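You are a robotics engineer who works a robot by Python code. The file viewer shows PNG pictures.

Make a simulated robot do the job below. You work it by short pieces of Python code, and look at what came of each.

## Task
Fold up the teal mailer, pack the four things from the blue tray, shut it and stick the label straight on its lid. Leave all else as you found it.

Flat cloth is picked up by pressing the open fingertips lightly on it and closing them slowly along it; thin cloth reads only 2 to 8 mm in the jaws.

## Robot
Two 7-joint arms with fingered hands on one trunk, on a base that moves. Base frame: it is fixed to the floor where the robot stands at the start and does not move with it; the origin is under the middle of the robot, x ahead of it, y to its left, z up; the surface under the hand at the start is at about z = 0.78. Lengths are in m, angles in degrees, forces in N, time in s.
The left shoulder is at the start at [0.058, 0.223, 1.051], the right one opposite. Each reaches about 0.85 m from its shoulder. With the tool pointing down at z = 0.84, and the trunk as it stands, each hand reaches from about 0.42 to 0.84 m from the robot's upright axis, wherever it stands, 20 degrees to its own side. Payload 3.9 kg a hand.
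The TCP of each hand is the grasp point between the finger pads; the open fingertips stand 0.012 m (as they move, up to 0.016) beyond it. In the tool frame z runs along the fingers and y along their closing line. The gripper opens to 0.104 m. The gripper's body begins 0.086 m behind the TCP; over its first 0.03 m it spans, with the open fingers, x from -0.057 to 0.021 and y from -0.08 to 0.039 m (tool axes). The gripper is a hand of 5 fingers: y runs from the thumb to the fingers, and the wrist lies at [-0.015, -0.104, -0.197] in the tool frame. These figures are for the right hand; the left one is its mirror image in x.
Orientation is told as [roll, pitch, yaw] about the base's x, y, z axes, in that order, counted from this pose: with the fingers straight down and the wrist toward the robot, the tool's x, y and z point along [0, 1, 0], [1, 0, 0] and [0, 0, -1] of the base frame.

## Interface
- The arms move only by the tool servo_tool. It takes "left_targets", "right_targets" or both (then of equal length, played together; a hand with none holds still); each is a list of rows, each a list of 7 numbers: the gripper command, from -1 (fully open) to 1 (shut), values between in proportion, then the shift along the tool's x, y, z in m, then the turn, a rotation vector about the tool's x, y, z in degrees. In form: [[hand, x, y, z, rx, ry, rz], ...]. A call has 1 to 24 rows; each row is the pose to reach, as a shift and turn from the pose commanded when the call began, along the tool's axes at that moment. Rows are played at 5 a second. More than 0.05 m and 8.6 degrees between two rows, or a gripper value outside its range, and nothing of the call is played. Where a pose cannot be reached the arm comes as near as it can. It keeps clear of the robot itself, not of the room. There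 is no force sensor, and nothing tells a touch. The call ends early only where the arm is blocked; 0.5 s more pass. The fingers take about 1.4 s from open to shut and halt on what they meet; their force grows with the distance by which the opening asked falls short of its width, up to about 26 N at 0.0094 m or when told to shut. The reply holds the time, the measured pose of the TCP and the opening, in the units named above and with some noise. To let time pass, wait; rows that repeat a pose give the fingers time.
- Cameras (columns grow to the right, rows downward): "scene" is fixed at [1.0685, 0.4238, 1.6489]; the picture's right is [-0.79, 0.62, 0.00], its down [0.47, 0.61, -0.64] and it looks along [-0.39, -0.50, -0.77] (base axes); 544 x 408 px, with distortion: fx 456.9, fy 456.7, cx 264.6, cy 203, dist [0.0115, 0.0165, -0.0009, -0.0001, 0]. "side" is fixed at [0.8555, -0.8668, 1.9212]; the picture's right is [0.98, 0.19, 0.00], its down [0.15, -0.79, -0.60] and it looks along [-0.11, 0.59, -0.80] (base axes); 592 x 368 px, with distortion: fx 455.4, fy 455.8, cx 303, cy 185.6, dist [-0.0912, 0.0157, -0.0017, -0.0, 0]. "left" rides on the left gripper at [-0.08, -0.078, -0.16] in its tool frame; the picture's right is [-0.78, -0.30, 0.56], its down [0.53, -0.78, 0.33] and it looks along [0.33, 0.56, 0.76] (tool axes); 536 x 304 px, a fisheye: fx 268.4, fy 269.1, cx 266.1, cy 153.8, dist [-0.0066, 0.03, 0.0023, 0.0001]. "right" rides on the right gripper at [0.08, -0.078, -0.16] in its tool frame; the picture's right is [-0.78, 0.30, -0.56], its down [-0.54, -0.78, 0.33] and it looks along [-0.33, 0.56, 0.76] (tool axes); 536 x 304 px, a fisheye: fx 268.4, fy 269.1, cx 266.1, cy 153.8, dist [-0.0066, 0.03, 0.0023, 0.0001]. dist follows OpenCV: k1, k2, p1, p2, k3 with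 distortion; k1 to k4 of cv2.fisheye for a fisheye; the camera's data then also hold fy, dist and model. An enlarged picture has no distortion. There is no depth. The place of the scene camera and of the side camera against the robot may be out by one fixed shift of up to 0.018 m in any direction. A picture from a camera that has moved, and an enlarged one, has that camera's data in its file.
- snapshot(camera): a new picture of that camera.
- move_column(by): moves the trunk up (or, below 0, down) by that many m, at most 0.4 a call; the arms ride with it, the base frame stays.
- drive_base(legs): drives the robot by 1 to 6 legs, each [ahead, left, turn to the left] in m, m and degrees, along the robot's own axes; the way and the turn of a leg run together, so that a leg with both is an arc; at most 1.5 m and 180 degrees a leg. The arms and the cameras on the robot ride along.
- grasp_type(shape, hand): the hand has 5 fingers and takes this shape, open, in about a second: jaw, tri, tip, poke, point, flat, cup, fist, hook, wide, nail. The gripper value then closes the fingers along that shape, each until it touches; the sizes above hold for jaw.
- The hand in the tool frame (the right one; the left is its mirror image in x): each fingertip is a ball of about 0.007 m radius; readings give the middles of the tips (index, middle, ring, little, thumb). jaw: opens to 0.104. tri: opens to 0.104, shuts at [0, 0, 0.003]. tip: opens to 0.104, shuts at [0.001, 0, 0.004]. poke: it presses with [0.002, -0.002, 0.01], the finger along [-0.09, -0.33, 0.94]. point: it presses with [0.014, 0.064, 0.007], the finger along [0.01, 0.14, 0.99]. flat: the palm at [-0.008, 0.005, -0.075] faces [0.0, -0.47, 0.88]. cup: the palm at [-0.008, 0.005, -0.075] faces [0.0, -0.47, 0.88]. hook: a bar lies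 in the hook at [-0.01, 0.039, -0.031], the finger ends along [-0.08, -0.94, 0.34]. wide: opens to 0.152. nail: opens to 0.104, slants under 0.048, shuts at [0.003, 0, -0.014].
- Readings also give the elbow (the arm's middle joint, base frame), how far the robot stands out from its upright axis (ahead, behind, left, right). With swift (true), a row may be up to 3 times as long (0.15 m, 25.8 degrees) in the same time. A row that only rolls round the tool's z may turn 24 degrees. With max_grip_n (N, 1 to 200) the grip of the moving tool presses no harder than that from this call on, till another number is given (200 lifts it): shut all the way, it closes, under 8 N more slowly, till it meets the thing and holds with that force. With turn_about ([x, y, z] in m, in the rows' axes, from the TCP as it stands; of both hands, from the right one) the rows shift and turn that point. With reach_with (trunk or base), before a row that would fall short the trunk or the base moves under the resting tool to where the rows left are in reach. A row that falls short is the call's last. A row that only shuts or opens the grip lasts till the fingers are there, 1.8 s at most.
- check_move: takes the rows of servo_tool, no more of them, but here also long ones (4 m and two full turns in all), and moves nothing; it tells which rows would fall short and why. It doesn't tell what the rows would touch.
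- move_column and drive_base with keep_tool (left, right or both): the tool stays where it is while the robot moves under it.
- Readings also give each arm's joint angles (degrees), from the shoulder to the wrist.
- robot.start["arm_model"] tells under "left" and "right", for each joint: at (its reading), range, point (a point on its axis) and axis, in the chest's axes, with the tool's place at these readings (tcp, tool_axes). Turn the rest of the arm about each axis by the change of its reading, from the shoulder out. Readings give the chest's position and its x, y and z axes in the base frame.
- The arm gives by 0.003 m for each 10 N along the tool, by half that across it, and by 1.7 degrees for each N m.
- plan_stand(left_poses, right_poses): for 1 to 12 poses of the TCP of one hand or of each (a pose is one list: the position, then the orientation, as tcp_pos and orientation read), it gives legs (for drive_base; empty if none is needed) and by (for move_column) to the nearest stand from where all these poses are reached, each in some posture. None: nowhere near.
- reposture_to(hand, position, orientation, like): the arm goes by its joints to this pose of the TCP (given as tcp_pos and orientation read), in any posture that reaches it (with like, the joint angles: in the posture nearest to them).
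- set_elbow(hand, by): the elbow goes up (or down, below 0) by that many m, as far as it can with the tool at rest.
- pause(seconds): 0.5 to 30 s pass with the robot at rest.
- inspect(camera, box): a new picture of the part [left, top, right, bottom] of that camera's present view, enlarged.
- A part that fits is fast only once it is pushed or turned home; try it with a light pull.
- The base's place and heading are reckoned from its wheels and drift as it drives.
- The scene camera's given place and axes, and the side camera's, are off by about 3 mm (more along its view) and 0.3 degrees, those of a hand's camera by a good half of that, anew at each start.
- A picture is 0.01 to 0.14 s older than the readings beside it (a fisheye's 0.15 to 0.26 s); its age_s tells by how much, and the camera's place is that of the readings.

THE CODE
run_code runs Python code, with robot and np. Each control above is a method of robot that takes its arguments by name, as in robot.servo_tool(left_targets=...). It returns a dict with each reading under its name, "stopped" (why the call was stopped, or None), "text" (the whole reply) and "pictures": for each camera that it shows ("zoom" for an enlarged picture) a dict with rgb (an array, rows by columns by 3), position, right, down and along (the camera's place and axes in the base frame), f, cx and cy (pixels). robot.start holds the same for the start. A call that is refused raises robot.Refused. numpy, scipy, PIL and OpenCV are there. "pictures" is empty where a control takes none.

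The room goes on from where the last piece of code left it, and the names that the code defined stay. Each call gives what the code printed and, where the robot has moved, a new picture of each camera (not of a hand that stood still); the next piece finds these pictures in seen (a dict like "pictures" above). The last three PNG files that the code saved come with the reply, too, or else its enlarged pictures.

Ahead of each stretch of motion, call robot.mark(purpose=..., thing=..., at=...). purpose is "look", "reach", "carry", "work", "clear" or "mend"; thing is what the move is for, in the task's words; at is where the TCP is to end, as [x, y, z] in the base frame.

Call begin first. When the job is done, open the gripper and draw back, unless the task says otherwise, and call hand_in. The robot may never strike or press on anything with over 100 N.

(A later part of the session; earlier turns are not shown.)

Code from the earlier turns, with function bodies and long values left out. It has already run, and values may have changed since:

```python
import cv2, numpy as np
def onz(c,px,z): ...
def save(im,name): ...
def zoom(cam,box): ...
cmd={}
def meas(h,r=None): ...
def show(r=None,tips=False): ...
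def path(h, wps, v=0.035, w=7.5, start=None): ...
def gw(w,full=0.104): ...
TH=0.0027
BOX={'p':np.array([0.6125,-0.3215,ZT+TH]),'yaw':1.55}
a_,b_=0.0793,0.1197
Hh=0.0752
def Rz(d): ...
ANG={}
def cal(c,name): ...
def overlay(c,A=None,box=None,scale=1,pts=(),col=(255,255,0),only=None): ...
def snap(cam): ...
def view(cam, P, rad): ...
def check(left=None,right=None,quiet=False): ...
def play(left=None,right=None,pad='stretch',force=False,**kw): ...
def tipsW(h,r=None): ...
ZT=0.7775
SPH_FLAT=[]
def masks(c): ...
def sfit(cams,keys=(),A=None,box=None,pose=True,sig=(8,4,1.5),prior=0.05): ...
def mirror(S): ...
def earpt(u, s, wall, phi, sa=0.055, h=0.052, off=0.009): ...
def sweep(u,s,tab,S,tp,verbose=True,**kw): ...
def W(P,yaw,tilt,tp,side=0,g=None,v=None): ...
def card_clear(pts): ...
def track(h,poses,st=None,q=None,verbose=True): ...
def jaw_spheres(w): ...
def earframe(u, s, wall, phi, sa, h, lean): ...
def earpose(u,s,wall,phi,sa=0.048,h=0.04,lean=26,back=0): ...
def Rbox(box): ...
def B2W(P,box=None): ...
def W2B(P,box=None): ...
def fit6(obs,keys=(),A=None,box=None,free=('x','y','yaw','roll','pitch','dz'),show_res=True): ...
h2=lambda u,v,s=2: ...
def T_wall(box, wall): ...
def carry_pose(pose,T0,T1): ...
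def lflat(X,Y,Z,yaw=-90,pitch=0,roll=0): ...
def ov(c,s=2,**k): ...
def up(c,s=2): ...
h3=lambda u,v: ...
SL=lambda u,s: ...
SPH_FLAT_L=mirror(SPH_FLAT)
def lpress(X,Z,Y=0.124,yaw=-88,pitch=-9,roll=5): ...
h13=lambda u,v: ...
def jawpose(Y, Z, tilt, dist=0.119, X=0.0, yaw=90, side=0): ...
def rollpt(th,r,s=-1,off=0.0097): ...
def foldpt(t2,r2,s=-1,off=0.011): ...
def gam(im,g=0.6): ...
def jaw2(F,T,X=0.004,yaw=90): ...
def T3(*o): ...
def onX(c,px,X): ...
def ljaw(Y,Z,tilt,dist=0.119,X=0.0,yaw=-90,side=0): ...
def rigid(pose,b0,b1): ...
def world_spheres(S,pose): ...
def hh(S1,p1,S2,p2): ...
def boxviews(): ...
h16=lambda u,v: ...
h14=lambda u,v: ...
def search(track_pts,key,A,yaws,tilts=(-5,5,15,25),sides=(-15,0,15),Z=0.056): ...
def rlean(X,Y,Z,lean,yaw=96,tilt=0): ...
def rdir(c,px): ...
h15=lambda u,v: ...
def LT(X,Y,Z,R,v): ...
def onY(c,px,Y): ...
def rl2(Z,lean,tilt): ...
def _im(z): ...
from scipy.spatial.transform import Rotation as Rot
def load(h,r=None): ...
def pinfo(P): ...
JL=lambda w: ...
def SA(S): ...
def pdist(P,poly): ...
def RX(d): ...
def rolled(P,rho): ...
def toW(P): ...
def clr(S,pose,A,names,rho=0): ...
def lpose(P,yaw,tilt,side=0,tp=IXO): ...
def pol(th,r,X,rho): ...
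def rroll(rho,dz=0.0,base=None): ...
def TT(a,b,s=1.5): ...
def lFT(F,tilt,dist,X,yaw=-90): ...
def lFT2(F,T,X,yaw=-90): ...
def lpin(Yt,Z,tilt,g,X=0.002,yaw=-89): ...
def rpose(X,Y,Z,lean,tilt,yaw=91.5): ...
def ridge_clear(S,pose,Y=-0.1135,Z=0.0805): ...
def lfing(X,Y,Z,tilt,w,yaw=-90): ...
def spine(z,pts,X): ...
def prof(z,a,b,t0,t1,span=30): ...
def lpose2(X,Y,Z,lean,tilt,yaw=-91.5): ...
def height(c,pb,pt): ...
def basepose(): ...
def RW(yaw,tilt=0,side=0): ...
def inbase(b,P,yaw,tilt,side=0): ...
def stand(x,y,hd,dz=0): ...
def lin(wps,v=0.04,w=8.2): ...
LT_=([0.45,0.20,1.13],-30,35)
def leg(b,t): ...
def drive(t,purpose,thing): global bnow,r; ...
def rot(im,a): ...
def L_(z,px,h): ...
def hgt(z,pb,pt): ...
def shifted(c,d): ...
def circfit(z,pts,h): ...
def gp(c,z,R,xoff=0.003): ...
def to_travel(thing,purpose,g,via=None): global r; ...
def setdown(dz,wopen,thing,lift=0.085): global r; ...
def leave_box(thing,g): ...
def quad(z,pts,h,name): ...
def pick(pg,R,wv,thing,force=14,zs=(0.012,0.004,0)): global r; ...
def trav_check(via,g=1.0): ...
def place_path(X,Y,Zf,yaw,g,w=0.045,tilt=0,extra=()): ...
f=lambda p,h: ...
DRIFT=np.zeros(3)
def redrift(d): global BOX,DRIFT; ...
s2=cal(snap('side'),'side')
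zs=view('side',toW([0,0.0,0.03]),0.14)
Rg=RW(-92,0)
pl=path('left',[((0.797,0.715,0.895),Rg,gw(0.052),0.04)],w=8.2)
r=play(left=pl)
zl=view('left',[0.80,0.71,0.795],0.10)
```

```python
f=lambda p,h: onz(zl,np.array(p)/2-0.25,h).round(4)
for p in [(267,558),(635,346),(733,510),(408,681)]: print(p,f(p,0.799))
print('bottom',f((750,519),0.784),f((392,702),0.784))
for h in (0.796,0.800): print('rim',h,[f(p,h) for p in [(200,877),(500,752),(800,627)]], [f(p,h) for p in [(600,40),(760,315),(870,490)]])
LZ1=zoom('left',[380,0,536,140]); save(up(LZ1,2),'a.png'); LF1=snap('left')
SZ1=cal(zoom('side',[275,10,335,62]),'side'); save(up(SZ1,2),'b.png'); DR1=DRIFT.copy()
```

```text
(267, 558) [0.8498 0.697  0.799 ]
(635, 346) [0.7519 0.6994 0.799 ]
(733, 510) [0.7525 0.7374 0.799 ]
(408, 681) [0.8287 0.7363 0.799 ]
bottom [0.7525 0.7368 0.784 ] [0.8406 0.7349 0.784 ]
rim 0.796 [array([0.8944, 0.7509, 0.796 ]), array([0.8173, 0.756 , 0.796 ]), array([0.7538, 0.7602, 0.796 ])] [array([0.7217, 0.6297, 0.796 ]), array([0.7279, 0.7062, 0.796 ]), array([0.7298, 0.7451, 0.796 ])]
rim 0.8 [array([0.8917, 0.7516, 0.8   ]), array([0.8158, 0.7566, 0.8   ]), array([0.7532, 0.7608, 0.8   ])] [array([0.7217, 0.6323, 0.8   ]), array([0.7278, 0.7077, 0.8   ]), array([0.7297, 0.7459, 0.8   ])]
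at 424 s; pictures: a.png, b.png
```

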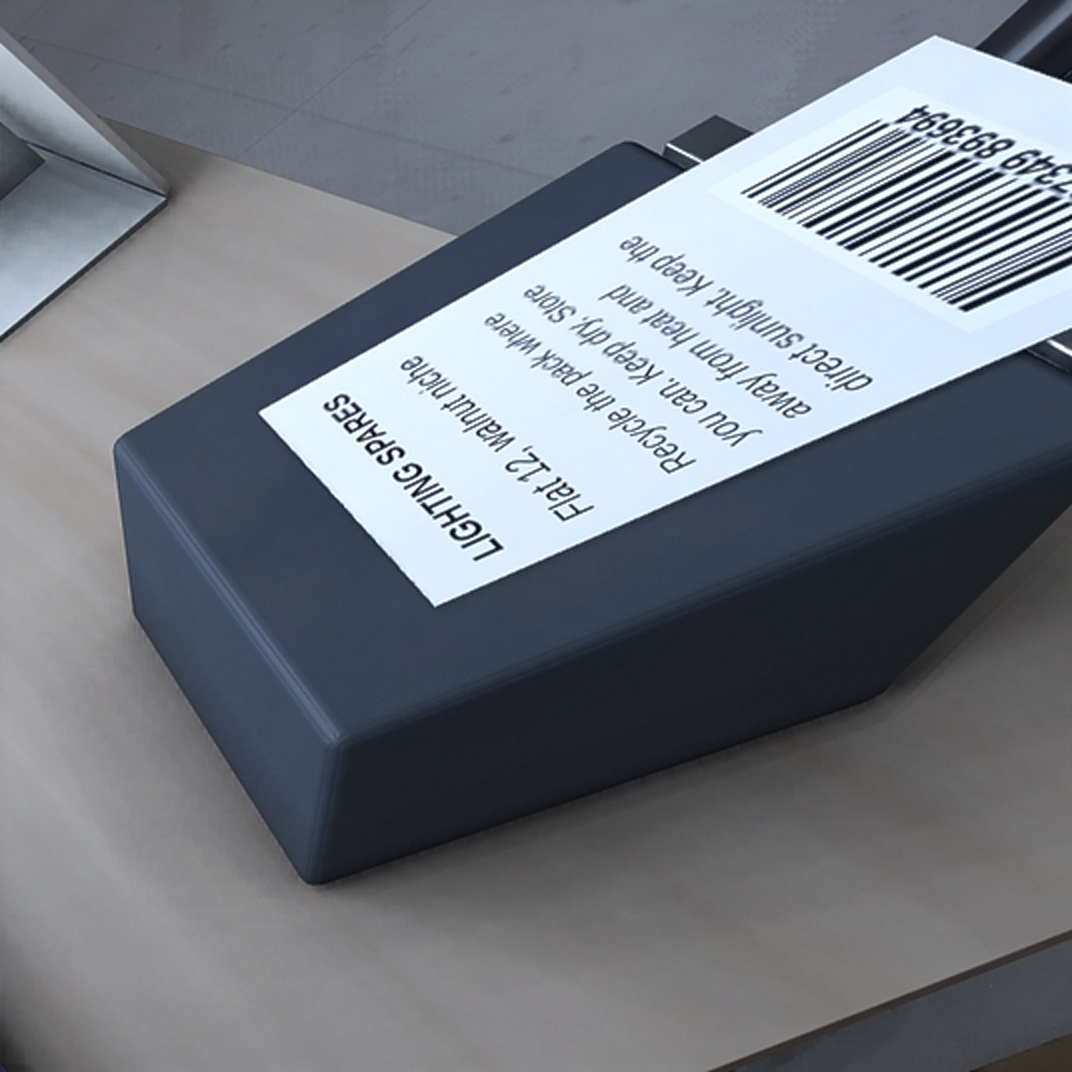

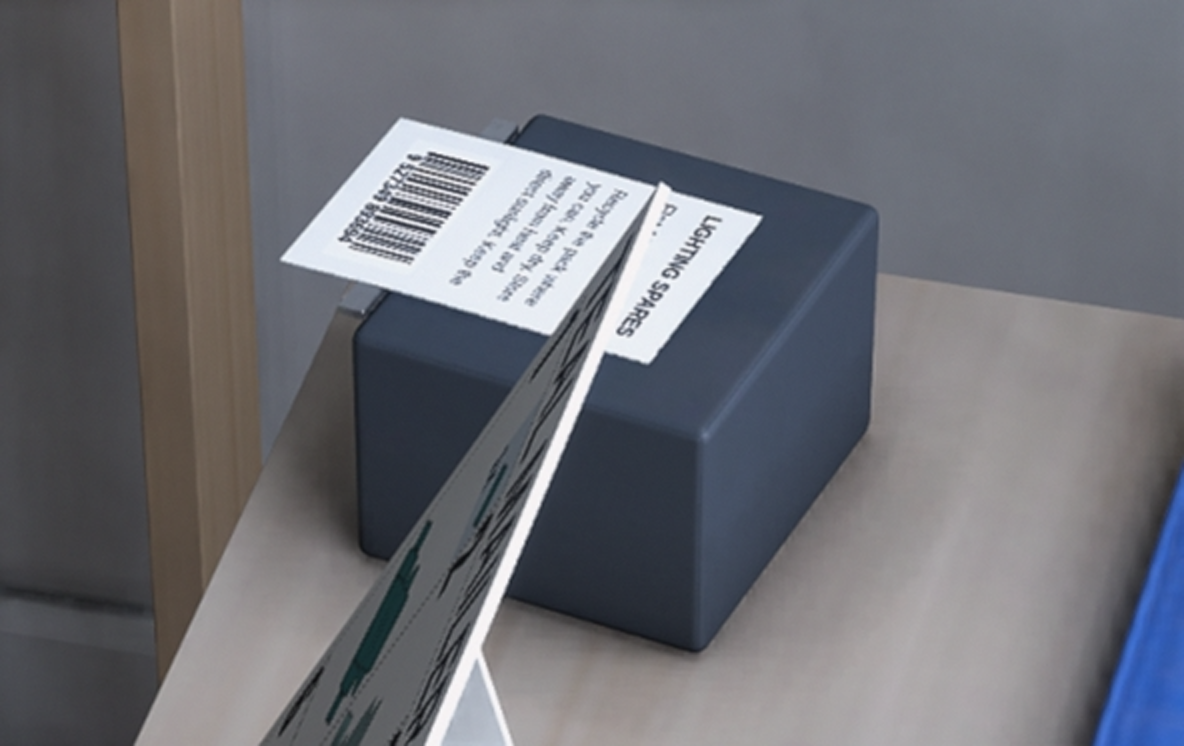

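```python
Rg=RW(-91.3,0); pg=gp((0.801,0.7135),0.7950,Rg,xoff=0.004)
bias=meas('left')[0]-cmd['left'][0]; bias[2]=0
pl=path('left',[(pg-bias+[0,0,0.055],Rg,gw(0.049),0.03),(pg-bias+[0,0,0.027],Rg,gw(0.049),0.02)])
robot.mark(purpose='reach',thing='white Ampelvo box',at=[float(x) for x in pg])
r=play(left=pl); show(r,tips=True); print(pg)
zl=view('left',pg,0.06); 
T=tipsW('left'); print(np.round(T,4))
pts=[np.array([t[0],t[1],0.799]) for t in T]
im=overlay(zl,scale=2,pts=pts,only=()); save(gam(im,1.0),'a.png')
```

```text
t 425.8 stopped None base [0.1949, 0.5041, -14.3] chest [0.1807, 0.5066, 1.1506]
  left [0.7937 0.7095 0.8209] [-0.5, -0.6, -91.7] w 0.0486 d(mm) [-5.3 -1.2 -1.1] da 0.9 q [ 63  51 -60  60 108 -76 -78] elb [0.52 0.9  1.05]
    tips [[-0.0056, 0.0311, 0.0038], [0.0111, 0.0325, 0.004], [0.0273, 0.0315, 0.0002], [0.0422, 0.0344, -0.0117], [-0.0001, -0.0317, 0.003]]
  right [0.4784 0.0869 1.0704] [0.1, -11.8, 14.3] w 0.1016 d(mm) [ 0.7 -0.3  0.4] da 0.1 q [ 21  63  22 127  86 -89   5] elb [ 0.15 -0.02  1.02]
    tips [[0.0065, 0.0575, 0.0034], [-0.0108, 0.0581, 0.0034], [-0.0281, 0.0599, -0.0002], [-0.0433, 0.0569, -0.019], [0.001, -0.0593, 0.0012]]
[0.797  0.7137 0.795 ]
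[[0.7866 0.6787 0.8175]
 [0.8032 0.6765 0.8172]
 [0.8194 0.6767 0.8208]
 [0.8343 0.6732 0.8326]
 [0.7951 0.7411 0.8176]]
at 426 s; pictures: scene, left, side, a.png
```

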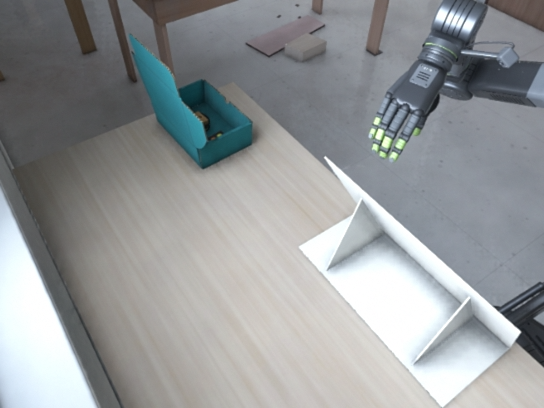

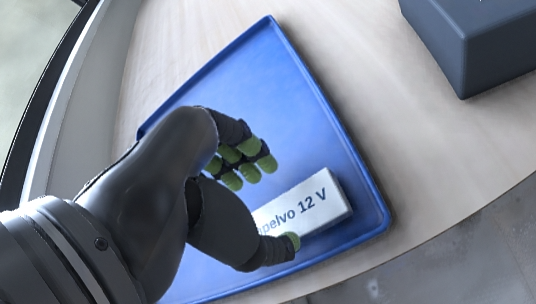

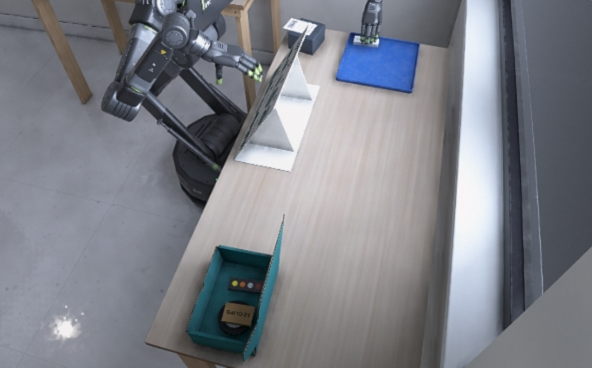

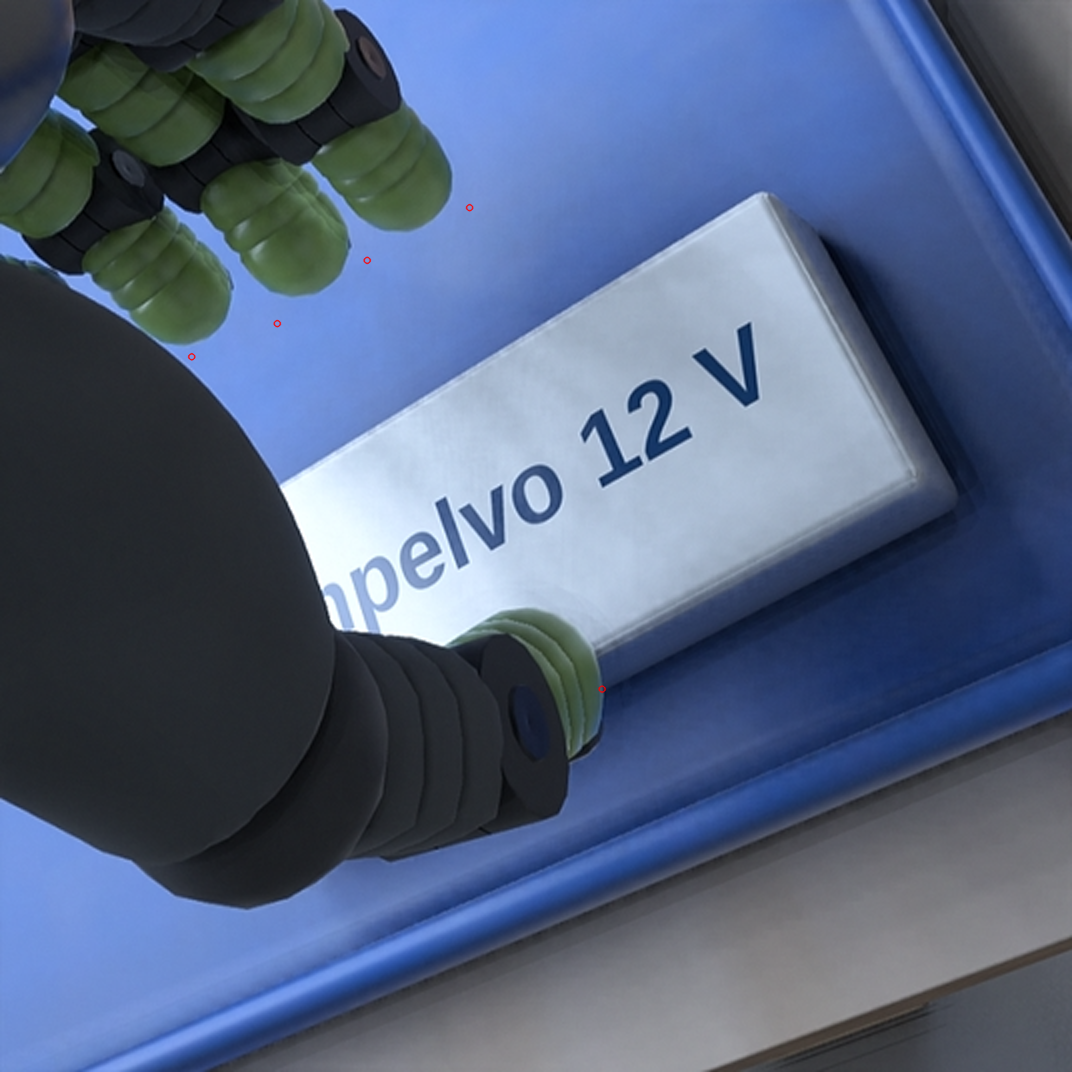

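```python
f=lambda p,h: onz(zl,np.array(p)/2-0.25,h).round(4)
for h in (0.799,0.801):
  print([f(p,h) for p in [(282,485),(764,192),(914,477),(597,651)]])
print('bottom',f((956,506),0.784),f((604,690),0.784))
for h in (0.796,0.800): print('rim',h,[f(p,h) for p in [(200,1035),(600,865),(1000,700)]])
```

```text
[array([0.8265, 0.6981, 0.799 ]), array([0.7517, 0.7   , 0.799 ]), array([0.7528, 0.7375, 0.799 ]), array([0.7939, 0.7372, 0.799 ])]
[array([0.8253, 0.6992, 0.801 ]), array([0.7514, 0.701 , 0.801 ]), array([0.7524, 0.7381, 0.801 ]), array([0.7931, 0.7378, 0.801 ])]
bottom [0.753  0.7381 0.784 ] [0.8012 0.7372 0.784 ]
rim 0.796 [array([0.8628, 0.7534, 0.796 ]), array([0.8045, 0.7568, 0.796 ]), array([0.7568, 0.76  , 0.796 ])]
rim 0.8 [array([0.8597, 0.7542, 0.8   ]), array([0.8027, 0.7576, 0.8   ]), array([0.756 , 0.7607, 0.8   ])]
at 426 s; pictures: none, as the robot has not moved
```

```python
pg=np.array([0.7965,0.7152,0.7948])
pick(pg,Rg,0.049,'white Ampelvo box',force=14,zs=(0.018,0.008,0.002,0))
```

```text
t 427.4 stopped None base [0.1949, 0.5041, -14.3] chest [0.1802, 0.5066, 1.1509]
  left [0.7969 0.7167 0.7962] [-0.6, -0.4, -91.6] w 0.0371 d(mm) [-4.9  0.3  0.4] da 0.8 q [ 62  49 -62  56 109 -75 -82] elb [0.53 0.9  1.04]
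    tips [[-0.0064, 0.0231, 0.0037], [0.0118, 0.0242, 0.0039], [0.0266, 0.0242, 0.0003], [0.0417, 0.0293, -0.0132], [0.0001, -0.0291, 0.0032]]
  right [0.478  0.0869 1.0704] [0.1, -11.8, 14.3] w 0.1016 d(mm) [ 0.3 -0.3  0.4] da 0.1 q [ 21  63  22 127  86 -89   5] elb [ 0.15 -0.02  1.02]
    tips [[0.0065, 0.0575, 0.0034], [-0.0108, 0.0581, 0.0034], [-0.0281, 0.0599, -0.0002], [-0.0433, 0.0569, -0.019], [0.001, -0.0593, 0.0012]]
t 428.9 stopped None base [0.1949, 0.5041, -14.3] chest [0.1808, 0.5068, 1.1509]
  left [0.7962 0.7175 0.8427] [-0.6, -0.3, -91.2] w 0.0339 d(mm) [-5.6  1.1 -3.1] da 0.7 q [ 65  52 -60  61 108 -78 -76] elb [0.53 0.91 1.06]
    tips [[-0.0064, 0.0231, 0.0037], [0.0109, 0.0226, 0.0033], [0.0281, 0.0221, 0.0006], [0.043, 0.0187, -0.0118], [-0.0012, -0.0267, 0.0031]]
  right [0.4785 0.087  1.0705] [0.1, -11.8, 14.3] w 0.1016 d(mm) [ 0.8 -0.2  0.5] da 0.1 q [ 21  63  22 127  86 -89   5] elb [ 0.15 -0.02  1.02]
    tips [[0.0065, 0.0575, 0.0034], [-0.0108, 0.0581, 0.0034], [-0.0281, 0.0599, -0.0002], [-0.0433, 0.0569, -0.019], [0.001, -0.0593, 0.0012]]
at 429 s; pictures: scene, left, side, a.png, b.png
```

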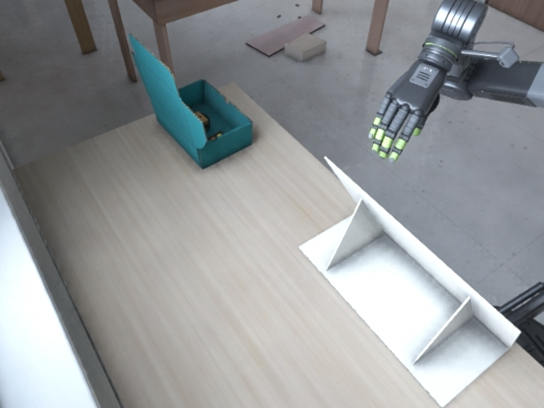

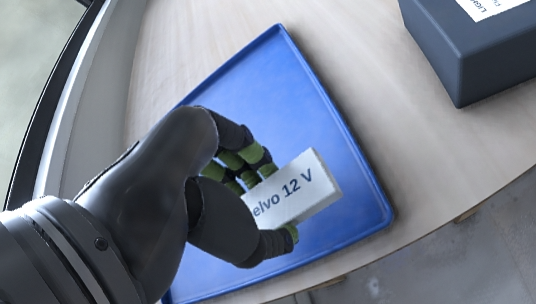

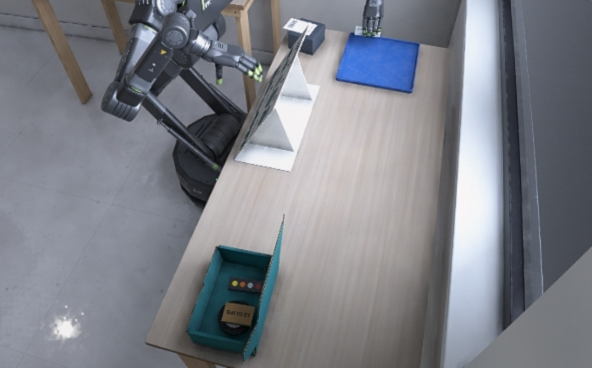

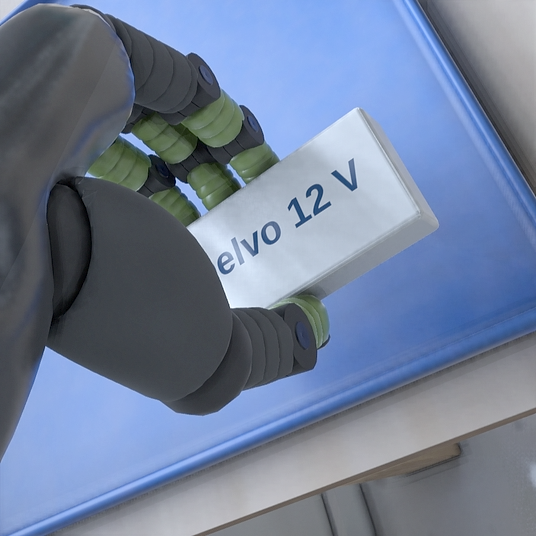

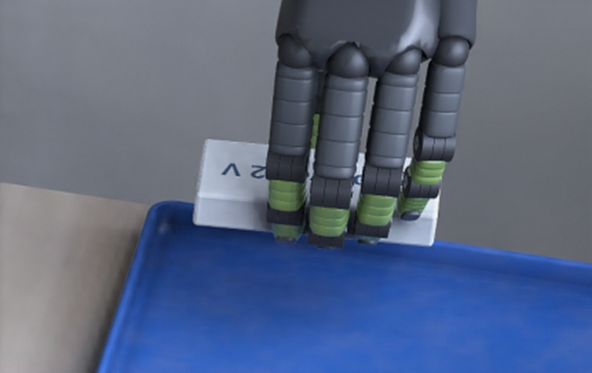

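```python
pl=path('left',[((0.765,0.69,0.95),RW(-88,4),1.0,0.035)],w=8.2)
robot.mark(purpose='carry',thing='white Ampelvo box',at=[0.684,0.588,1.13])
r=play(left=pl)
LZ2=view('left',[0.53,0.68,0.85],0.10); save(up(LZ2,2),'b.png'); LF2=snap('left')
to_travel('white Ampelvo box','carry',1.0)
assert r['left_width']>0.030
drive((0.14,-0.405,-4),'carry','white Ampelvo box')
zl=view('left',toW([0,0,0.06]),0.17); zr=view('right',toW([0,0,0.06]),0.17)
bl,_=sfit([zl],keys=()); br,_=sfit([zr],keys=()); bb,_=sfit([zl,zr],keys=())
save(overlay(zl,scale=2,only=('F','B','iL','iR','lid')),'a.png')
```

```text
t 432.9 stopped None base [0.1948, 0.5041, -14.3] chest [0.1796, 0.5076, 1.1485]
  left [0.6806 0.588  1.1304] [-0.7, -35.0, -43.9] w 0.0336 d(mm) [0.3 1.2 0.4] da 0.2 q [ 76  78 -51 133  66 -44  37] elb [0.43 1.   1.14]
  right [0.4777 0.087  1.0707] [0.1, -11.8, 14.3] w 0.1016 d(mm) [ 0.  -0.2  0.7] da 0.1 q [ 21  63  22 127  86 -89   5] elb [ 0.15 -0.02  1.02]
leg [ 0.091 -0.907 10.3  ]
t 438.1 stopped None base [0.1349, -0.4007, -4.8] chest [0.1231, -0.3988, 1.1494]
  left [ 0.6    -0.2348  1.1297] [-0.9, -34.9, -34.0] w 0.0325 d(mm) [0. 0. 0.] da 0.0 q [ 76  78 -51 133  66 -44  37] elb [0.29 0.13 1.13]
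  right [ 0.4878 -0.762   1.0707] [0.0, -11.8, 24.2] w 0.1016 d(mm) [0. 0. 0.] da 0.0 q [ 21  63  22 127  86 -89   5] elb [ 0.18 -0.93  1.02]
sfit [ 0.6064 -0.4486  0.7802] -0.67 {} cost 1675
sfit [ 0.6072 -0.4449  0.7802] -0.75 {} cost 1179
sfit [ 0.6062 -0.4463  0.7802] -0.62 {} cost 3352
at 438 s; pictures: scene, right, left, side, b.png, a.png
```

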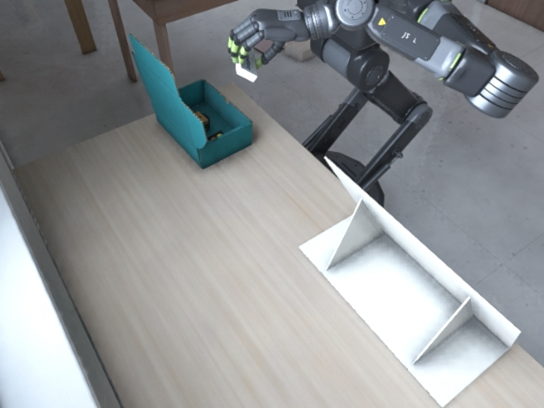

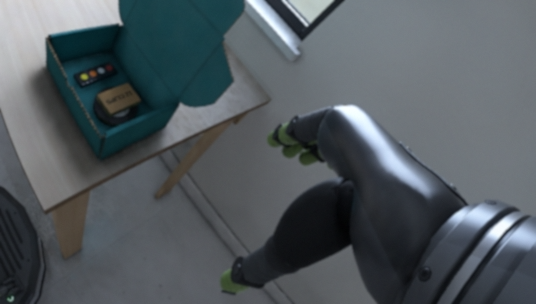

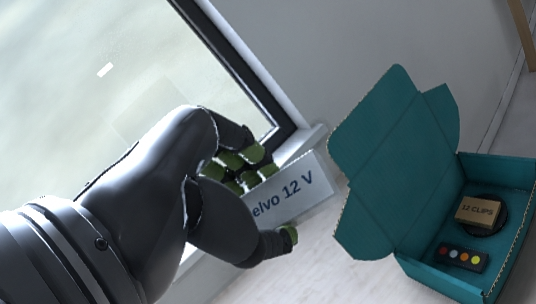

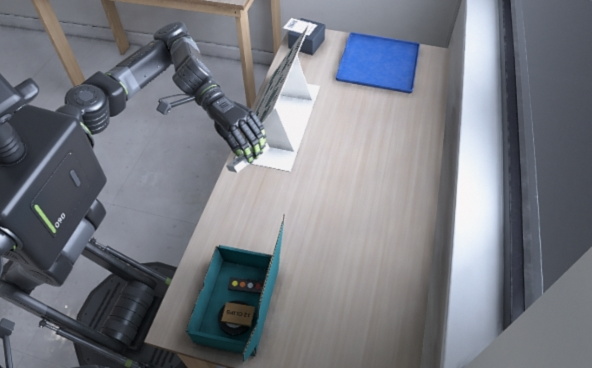

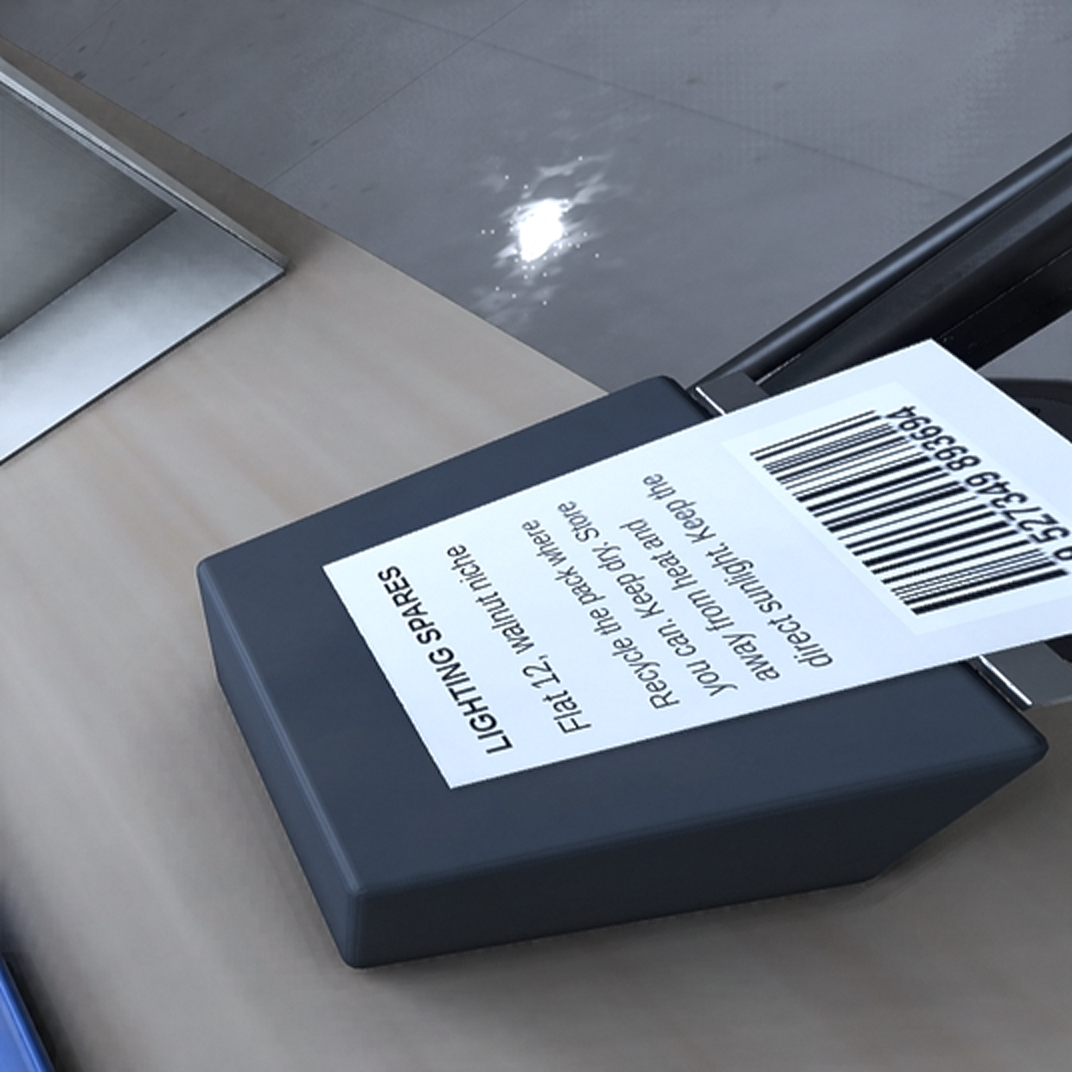

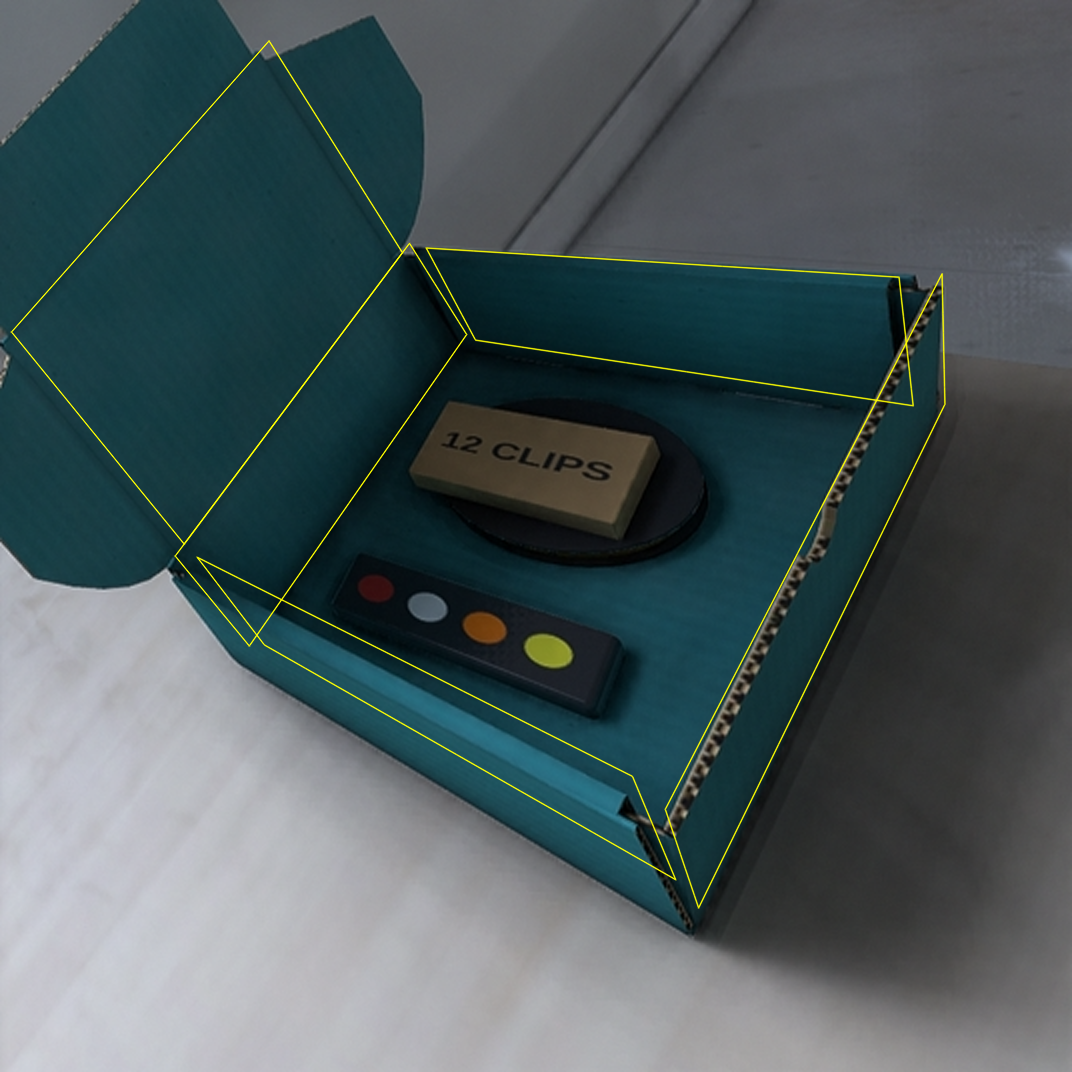

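```python
redrift((0.0,0.0102)); BOX['yaw']=-0.85
print('remote',[W2B(onz(zl,np.array(p)/2,ZT+0.0124)).round(4) for p in [(358,554),(624,636),(596,706),(332,606)]])
ex=[(np.array([0.004+dx,dy,0.004]),0.008) for dx in (-0.042,0,0.042) for dy in (-0.012,0.012)]
pl=place_path(0.005,0.046,0.0142+0.0125,-85,1.0,w=0.050,tilt=0,extra=ex); print(check(pl))
zz=view('left',meas('left')[0],0.07); save(gam(zz['rgb'],0.7),'a.png')
zz=view('scene',meas('left')[0],0.09); save(gam(zz['rgb'],0.7),'b.png')
```

```text
DRIFT [0.0064 0.0082 0.    ] {'p': array([ 0.6065, -0.4458,  0.7802]), 'yaw': -1.0643503831118672}
remote [array([0.0561, 0.0381, 0.0124]), array([-0.0379,  0.0272,  0.0124]), array([-0.0404,  0.0605,  0.0124]), array([0.0528, 0.0705, 0.0124])]
12 [(120, 'tuck'), (97, 'tuck'), (77, 'tuck'), (60, 'tuck'), (55, 'tuck'), (52, 'lid'), (45, 'lid'), (39, 'lid'), (31, 'lid'), (23, 'iL'), (13, 'iL'), (10, 'iL'), (8, 'iL')] {'oL': 14, 'iL': 8, 'iR': 96, 'F': 38, 'B': 20, 'wL': 35, 'wR': 104, 'lid': 24, 'tuck': 52, 'tab': 14}
card 0.08894966545537061
True
at 438 s; pictures: scene, side, a.png, b.png
```

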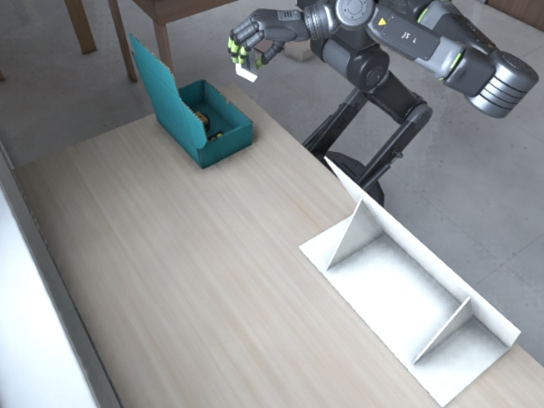

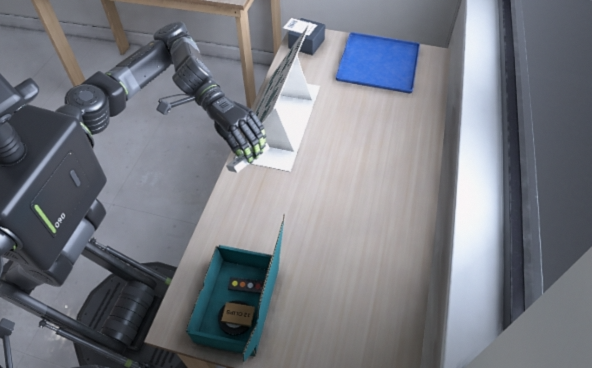

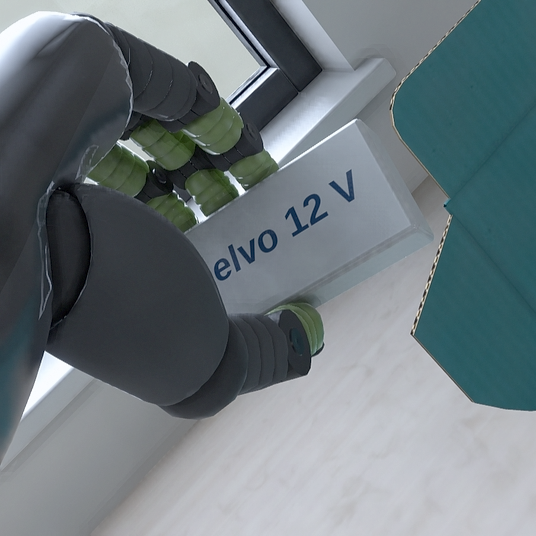

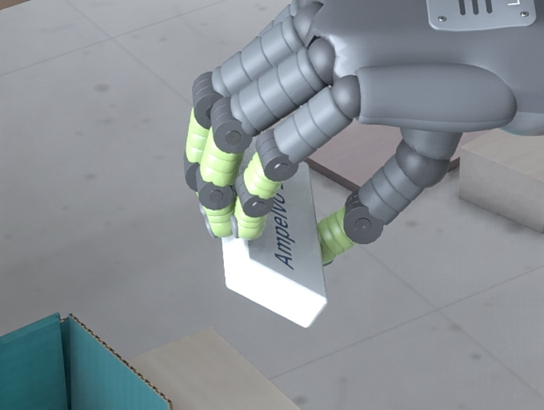

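```python
pl=place_path(0.003,0.046,0.0142+0.0135,-86,1.0,w=0.050,tilt=0,extra=ex)
robot.mark(purpose='carry',thing='white Ampelvo box',at=[float(x) for x in pl[-1][0]])
r=play(left=pl); show(r); print('tcp box',np.round(W2B(meas('left')[0]),4))
zs=view('side',toW([0,0.03,0.03]),0.11); save(gam(zs['rgb'],0.7),'a.png')
zl=view('left',meas('left')[0],0.08); save(gam(zl['rgb'],0.7),'b.png')
```

```text
12 [(120, 'tuck'), (98, 'tuck'), (78, 'tuck'), (61, 'tuck'), (56, 'tuck'), (54, 'lid'), (47, 'lid'), (41, 'lid'), (33, 'iL'), (23, 'iL'), (13, 'iL'), (10, 'iL'), (8, 'iL')] {'oL': 14, 'iL': 8, 'iR': 96, 'F': 36, 'B': 22, 'wL': 35, 'wR': 104, 'lid': 27, 'tuck': 52, 'tab': 15}
card 0.08896416142123983
t 441.5 stopped None base [0.1348, -0.4007, -4.8] chest [0.1238, -0.4004, 1.1494]
  left [ 0.6122 -0.4018  0.8214] [-0.3, -0.4, -87.0] w 0.0325 d(mm) [ 2.1 -2.   2.2] da 0.5 q [ 67  32 -75  90  88 -58 -34] elb [ 0.45 -0.04  1.03]
  right [ 0.4885 -0.7642  1.0693] [0.2, -11.9, 24.2] w 0.1016 d(mm) [ 0.7 -2.2 -1.4] da 0.2 q [ 21  63  22 127  86 -89   5] elb [ 0.18 -0.93  1.02]
tcp box [0.0051 0.044  0.0439]
at 441 s; pictures: scene, left, side, a.png, b.png
```

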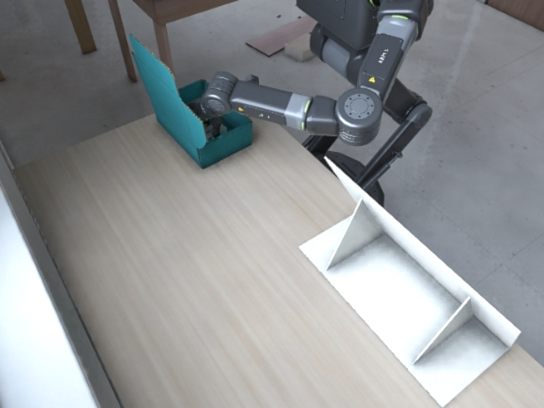

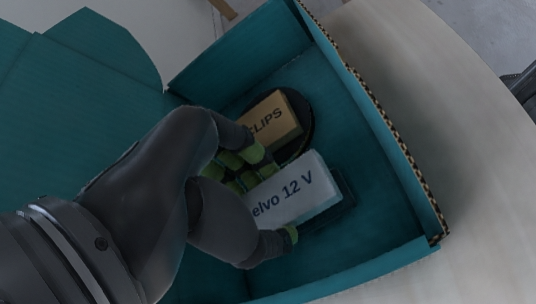

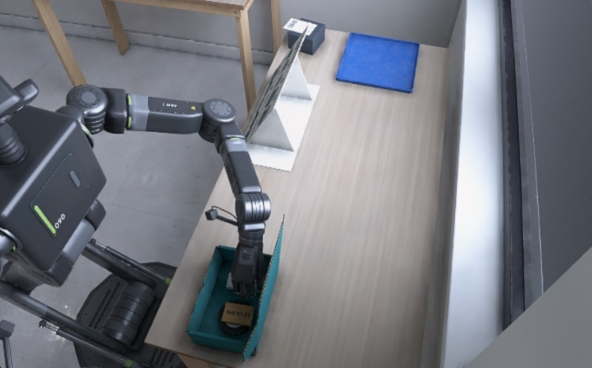

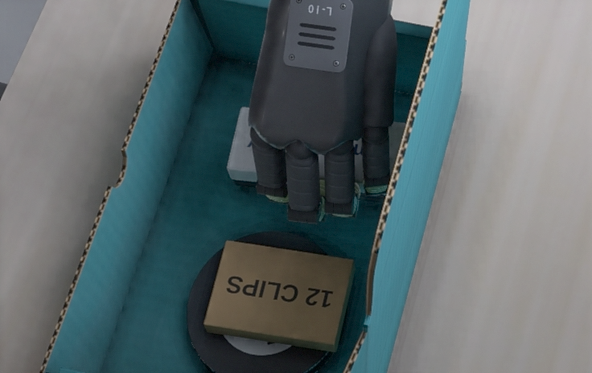

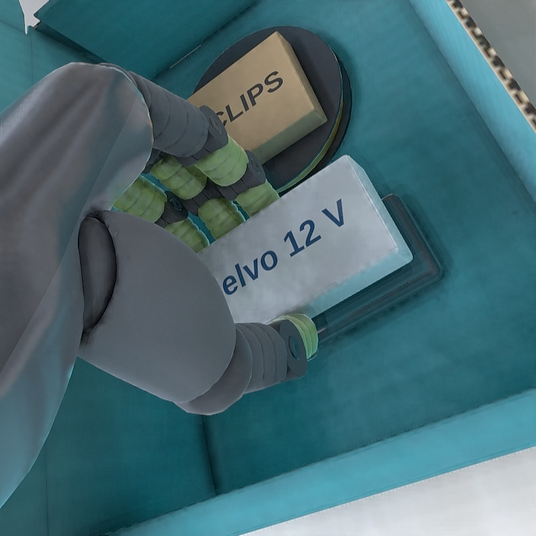

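```python
print([W2B(onz(zl,p,ZT+0.029)).round(4) for p in [(412,260),(320,312)]],[W2B(onz(zl,p,ZT+0.0124)).round(4) for p in [(436,265),(322,328)]])
p,R=cmd['left']; pz=p+[0,0.001,-0.0155]
pl=[(p+[0,0.001,-0.010],R,1.0),(pz,R,1.0),(pz,R,gw(0.049))]
robot.mark(purpose='carry',thing='white Ampelvo box',at=[float(x) for x in pz])
r=play(left=pl); show(r); print('tcp box',np.round(W2B(meas('left')[0]),4))
zl=view('left',meas('left')[0],0.08); save(gam(zl['rgb'],0.7),'b.png')
```

```text
[array([-0.0393,  0.0599,  0.029 ]), array([-0.0028,  0.063 ,  0.029 ])] [array([-0.0426,  0.0595,  0.0124]), array([0.0056, 0.0635, 0.0124])]
t 442.9 stopped None base [0.1348, -0.4007, -4.8] chest [0.1237, -0.4003, 1.1494]
  left [ 0.6111 -0.4016  0.8055] [-0.3, -0.4, -87.0] w 0.0473 d(mm) [ 1.  -2.8  1.8] da 0.5 q [ 66  32 -76  89  88 -56 -35] elb [ 0.45 -0.05  1.02]
  right [ 0.4884 -0.7642  1.0694] [0.1, -11.9, 24.3] w 0.1016 d(mm) [ 0.6 -2.2 -1.3] da 0.2 q [ 21  63  22 127  86 -89   5] elb [ 0.18 -0.92  1.02]
tcp box [0.004  0.0442 0.028 ]
at 443 s; pictures: scene, left, side, b.png
```

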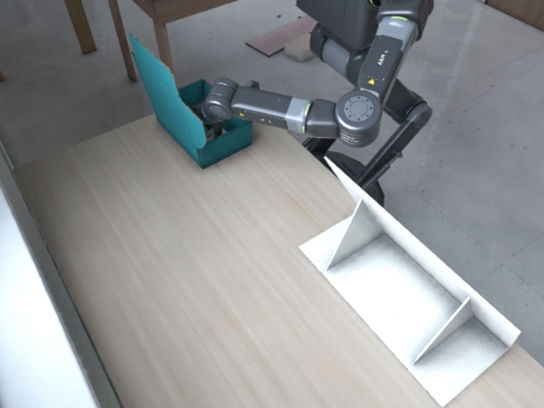

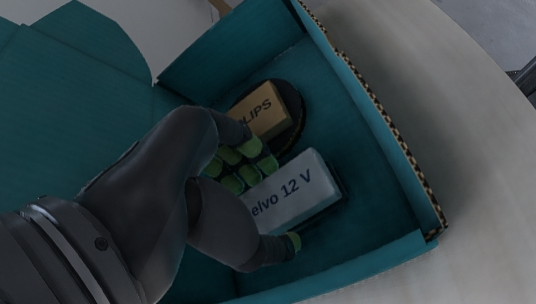

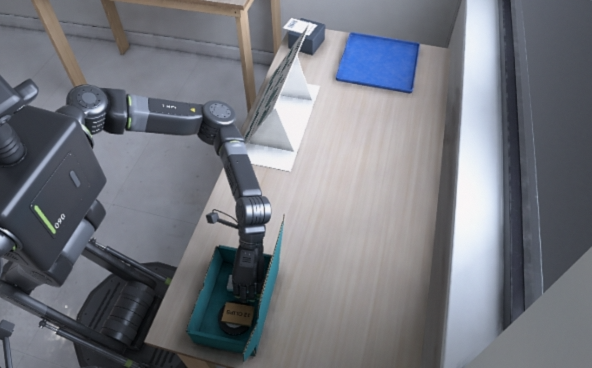

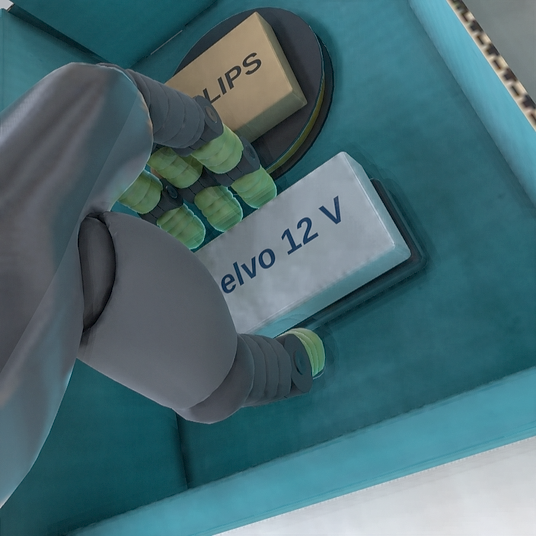

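```python
FT=np.array([-0.0103,0.1017,-0.0154]); FTL=FT*[-1,1,1]
def Rfn(f,n):
    f=np.array(f,float); f/=np.linalg.norm(f); n=np.array(n,float); n=n-f*(n@f); n/=np.linalg.norm(n)
    y=0.77*f-0.638*n; z=0.638*f+0.77*n; y/=np.linalg.norm(y); z/=np.linalg.norm(z)
    return Rz(BOX['yaw'])@np.stack([np.cross(y,z),y,z],1)
def fpose(h,P,f,n):
    R=Rfn(f,n); return (toW(P)-R@(FT if h=='right' else FTL),R)
def lidframe(lam,Bang=None):
    Bang=ANG['B'] if Bang is None else Bang
    b=np.radians(Bang); H=np.array([a_+Hh*np.cos(b),0,TH+Hh*np.sin(b)]); t=np.radians(Bang+lam)
    u=np.array([np.cos(t),0,np.sin(t)]); m=np.array([-np.sin(t),0,np.cos(t)])   # u along the lid, m toward its inside
    return H,u,m
def wingpose(h,al,lam,phi,psi=25,s0=0.108,dtip=0.036,Bang=None,gap=0.0):
    sg=1 if h=='left' else -1; H,u,m=lidframe(lam,Bang); Y=np.array([0,sg,0.])
    f0=np.array([np.cos(np.radians(phi)),0,-np.sin(np.radians(phi))]); n0=-Y
    Q=Rot.from_rotvec(u*np.radians(-sg*psi)).as_matrix(); f=Q@f0; n=Q@n0
    C=H+u*s0+Y*0.1105
    a=np.radians(al); e=Y*np.cos(a)+m*np.sin(a); o=Y*np.sin(a)-m*np.cos(a)  # along the wing, its outer normal
    if al>=90-psi: P=C+e*dtip+o*(0.009+gap)
    else:
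        a2=np.radians(90-psi); e2=Y*np.cos(a2)+m*np.sin(a2); o2=Y*np.sin(a2)-m*np.cos(a2)
        P=C+e*0.066-e2*(0.066-dtip)+o2*(0.009+gap)
    return fpose(h,P,f,n)
SF={'left':SPH_FLAT_L,'right':SPH_FLAT}
for al,lam,phi in ((8,0,35),(40,0,35),(65,0,35),(94,0,35),(94,25,25),(92,50,15),(90,58,12)):
    A=dict(ANG,wL=al,wR=al,lid=lam)
    for h in ('right',):
        po=wingpose(h,al,lam,phi); print(al,lam,np.round(W2B(po[0]+po[1]@FT),3),np.round(W2B(po[0]+po[1]@np.array([-0.015,-0.104,-0.197])),3),clr(SF[h],po,A,['wR','lid','tuck','oR','iR','F','B']))
seq=[(8,0,35),(40,0,35),(94,0,35),(94,25,25),(90,55,12)]
for st_ in [(0.135,-0.40,-4.8),(0.05,-0.43,-2),(0.0,-0.44,-1)]:
    print('stand',st_)
    for h in ('left','right'):
        q=np.array([76,78,-51,133,66,-44,37.]) if h=='left' else np.array(r['right_joint angles'])
        track(h,[wingpose(h,*s) for s in seq],st=stand(*st_),q=q)
```

```text
8 0 [ 0.118 -0.171  0.183] [-0.083 -0.281  0.334] {'wR': -1, 'lid': 55, 'tuck': 56, 'oR': 99, 'iR': 103, 'F': 178, 'B': 101, 'tab': 157}
40 0 [ 0.085 -0.157  0.186] [-0.116 -0.266  0.337] {'wR': -1, 'lid': 36, 'tuck': 46, 'oR': 94, 'iR': 96, 'F': 149, 'B': 98, 'tab': 160}
65 0 [ 0.068 -0.134  0.188] [-0.133 -0.243  0.339] {'wR': -2, 'lid': 25, 'tuck': 35, 'oR': 86, 'iR': 88, 'F': 131, 'B': 96, 'tab': 162}
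94 0 [ 0.06  -0.117  0.189] [-0.141 -0.227  0.34 ] {'wR': -2, 'lid': 25, 'tuck': 33, 'oR': 84, 'iR': 84, 'F': 123, 'B': 98, 'tab': 163}
94 25 [ 0.016 -0.117  0.167] [-0.214 -0.209  0.286] {'wR': -5, 'lid': 19, 'tuck': 29, 'oR': 55, 'iR': 56, 'F': 75, 'B': 104, 'tab': 133}
92 50 [-0.015 -0.118  0.129] [-0.269 -0.186  0.207] {'wR': -7, 'lid': 14, 'tuck': 12, 'oR': 12, 'iR': 16, 'F': 25, 'B': 104, 'tab': 88}
90 58 [-0.021 -0.119  0.115] [-0.281 -0.179  0.179] {'wR': -7, 'lid': 12, 'tuck': 5, 'oR': 4, 'iR': 10, 'F': 14, 'B': 104, 'tab': 71}
stand (0.135, -0.4, -4.8)
  e 0.000 0.0 [ 53.  56. -48. 119.  59. -51. 119.] elb [0.35 0.07 1.03] wr [ 0.53 -0.16  1.11] card 0.116
  e 0.000 0.0 [ 51.  56. -47. 126.  54. -54. 126.] elb [0.35 0.07 1.03] wr [ 0.49 -0.18  1.11] card 0.134
  e 0.000 0.0 [ 52.  50. -49. 131.  46. -62. 134.] elb [0.37 0.05 1.01] wr [ 0.47 -0.22  1.12] card 0.131
  e 0.003 2.0 [ 33.  47. -45. 141.  22. -64. 129.] elb [0.32 0.04 0.95] wr [ 0.4  -0.23  1.06] card 0.147
  e 0.000 0.0 [ 11.  42. -55. 140. -25. -58. 131.] elb [0.24 0.02 0.9 ] wr [ 0.33 -0.26  0.96] card 0.192
  e 0.000 0.0 [ 35.  29.  -9. 110.  61. -79.  85.] elb [ 0.3  -0.79  0.91] wr [ 0.52 -0.73  1.11] card 0.696
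  e 0.000 0.0 [ 32.  29.  -8. 118.  60. -80.  90.] elb [ 0.28 -0.79  0.91] wr [ 0.49 -0.71  1.11] card 0.686
  e 0.000 0.0 [ 31.  26. -12. 125.  54. -82.  97.] elb [ 0.28 -0.78  0.9 ] wr [ 0.46 -0.67  1.12] card 0.652
  e 0.000 0.0 [ 13.  29. -13. 138.  40. -71.  91.] elb [ 0.2  -0.78  0.87] wr [ 0.39 -0.65  1.06] card 0.646
  e 0.000 0.0 [-12.  25. -16. 138.  16. -43.  78.] elb [ 0.07 -0.75  0.85] wr [ 0.33 -0.63  0.96] card 0.627
stand (0.05, -0.43, -2)
  e 0.000 0.0 [ 63.  47. -54.  96.  73. -47. 100.] elb [0.3  0.02 1.04] wr [ 0.53 -0.16  1.11] card 0.143
  e 0.000 0.0 [ 62.  50. -54. 105.  68. -48. 108.] elb [0.28 0.03 1.04] wr [ 0.49 -0.18  1.11] card 0.167
  e 0.000 0.0 [ 61.  47. -54. 111.  59. -52. 118.] elb [0.29 0.01 1.03] wr [ 0.47 -0.22  1.12] card 0.189
  e 0.000 0.0 [ 48.  49. -53. 125.  32. -51. 125.] elb [0.25 0.03 0.99] wr [ 0.4  -0.23  1.06] card 0.212
  e 0.000 0.0 [ 25.  44. -53. 127.  -9. -47. 131.] elb [0.19 0.01 0.92] wr [ 0.33 -0.26  0.96] card 0.237
  e 0.000 0.0 [ 46.  26. -17.  94.  59. -72.  83.] elb [ 0.28 -0.8   0.94] wr [ 0.52 -0.73  1.11] card 0.696
  e 0.000 0.0 [ 42.  27. -17. 103.  57. -74.  89.] elb [ 0.26 -0.8   0.93] wr [ 0.49 -0.71  1.11] card 0.686
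  e 0.000 0.0 [ 41.  25. -20. 109.  51. -76.  96.] elb [ 0.26 -0.79  0.92] wr [ 0.46 -0.67  1.12] card 0.652
  e 0.000 0.0 [ 26.  27. -21. 124.  37. -67.  93.] elb [ 0.19 -0.8   0.89] wr [ 0.39 -0.65  1.06] card 0.646
  e 0.000 0.0 [  5.  24. -23. 126.  12. -45.  87.] elb [ 0.09 -0.78  0.85] wr [ 0.33 -0.63  0.96] card 0.627
stand (0.0, -0.44, -1)
  e 0.000 0.0 [ 68.  40. -55.  81.  80. -48.  88.] elb [ 0.27 -0.02  1.05] wr [ 0.53 -0.16  1.11] card 0.151
  e 0.000 0.0 [ 66.  43. -55.  91.  74. -48.  97.] elb [ 0.26 -0.01  1.04] wr [ 0.49 -0.18  1.11] card 0.178
  e 0.000 0.0 [ 65.  42. -56.  98.  66. -50. 108.] elb [ 0.26 -0.01  1.04] wr [ 0.47 -0.22  1.12] card 0.209
  e 0.000 0.0 [ 52.  45. -54. 113.  39. -47. 117.] elb [0.22 0.   1.  ] wr [ 0.4  -0.23  1.06] card 0.235
  e 0.000 0.0 [ 28.  40. -48. 118.   0. -41. 122.] elb [ 0.15 -0.02  0.92] wr [ 0.33 -0.26  0.96] card 0.260
  e 0.000 0.0 [ 53.  25. -21.  81.  60. -68.  79.] elb [ 0.26 -0.79  0.97] wr [ 0.52 -0.73  1.11] card 0.696
  e 0.000 0.0 [ 49.  26. -21.  91.  58. -70.  86.] elb [ 0.25 -0.8   0.95] wr [ 0.49 -0.71  1.11] card 0.686
  e 0.000 0.0 [ 47.  24. -24.  98.  52. -71.  93.] elb [ 0.24 -0.79  0.94] wr [ 0.46 -0.67  1.12] card 0.652
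  e 0.000 0.0 [ 33.  27. -25. 114.  38. -63.  93.] elb [ 0.18 -0.8   0.9 ] wr [ 0.39 -0.65  1.06] card 0.646
  e 0.000 0.0 [ 14.  23. -26. 118.  13. -44.  89.] elb [ 0.09 -0.78  0.85] wr [ 0.33 -0.63  0.96] card 0.627
at 443 s; pictures: none, as the robot has not moved
```

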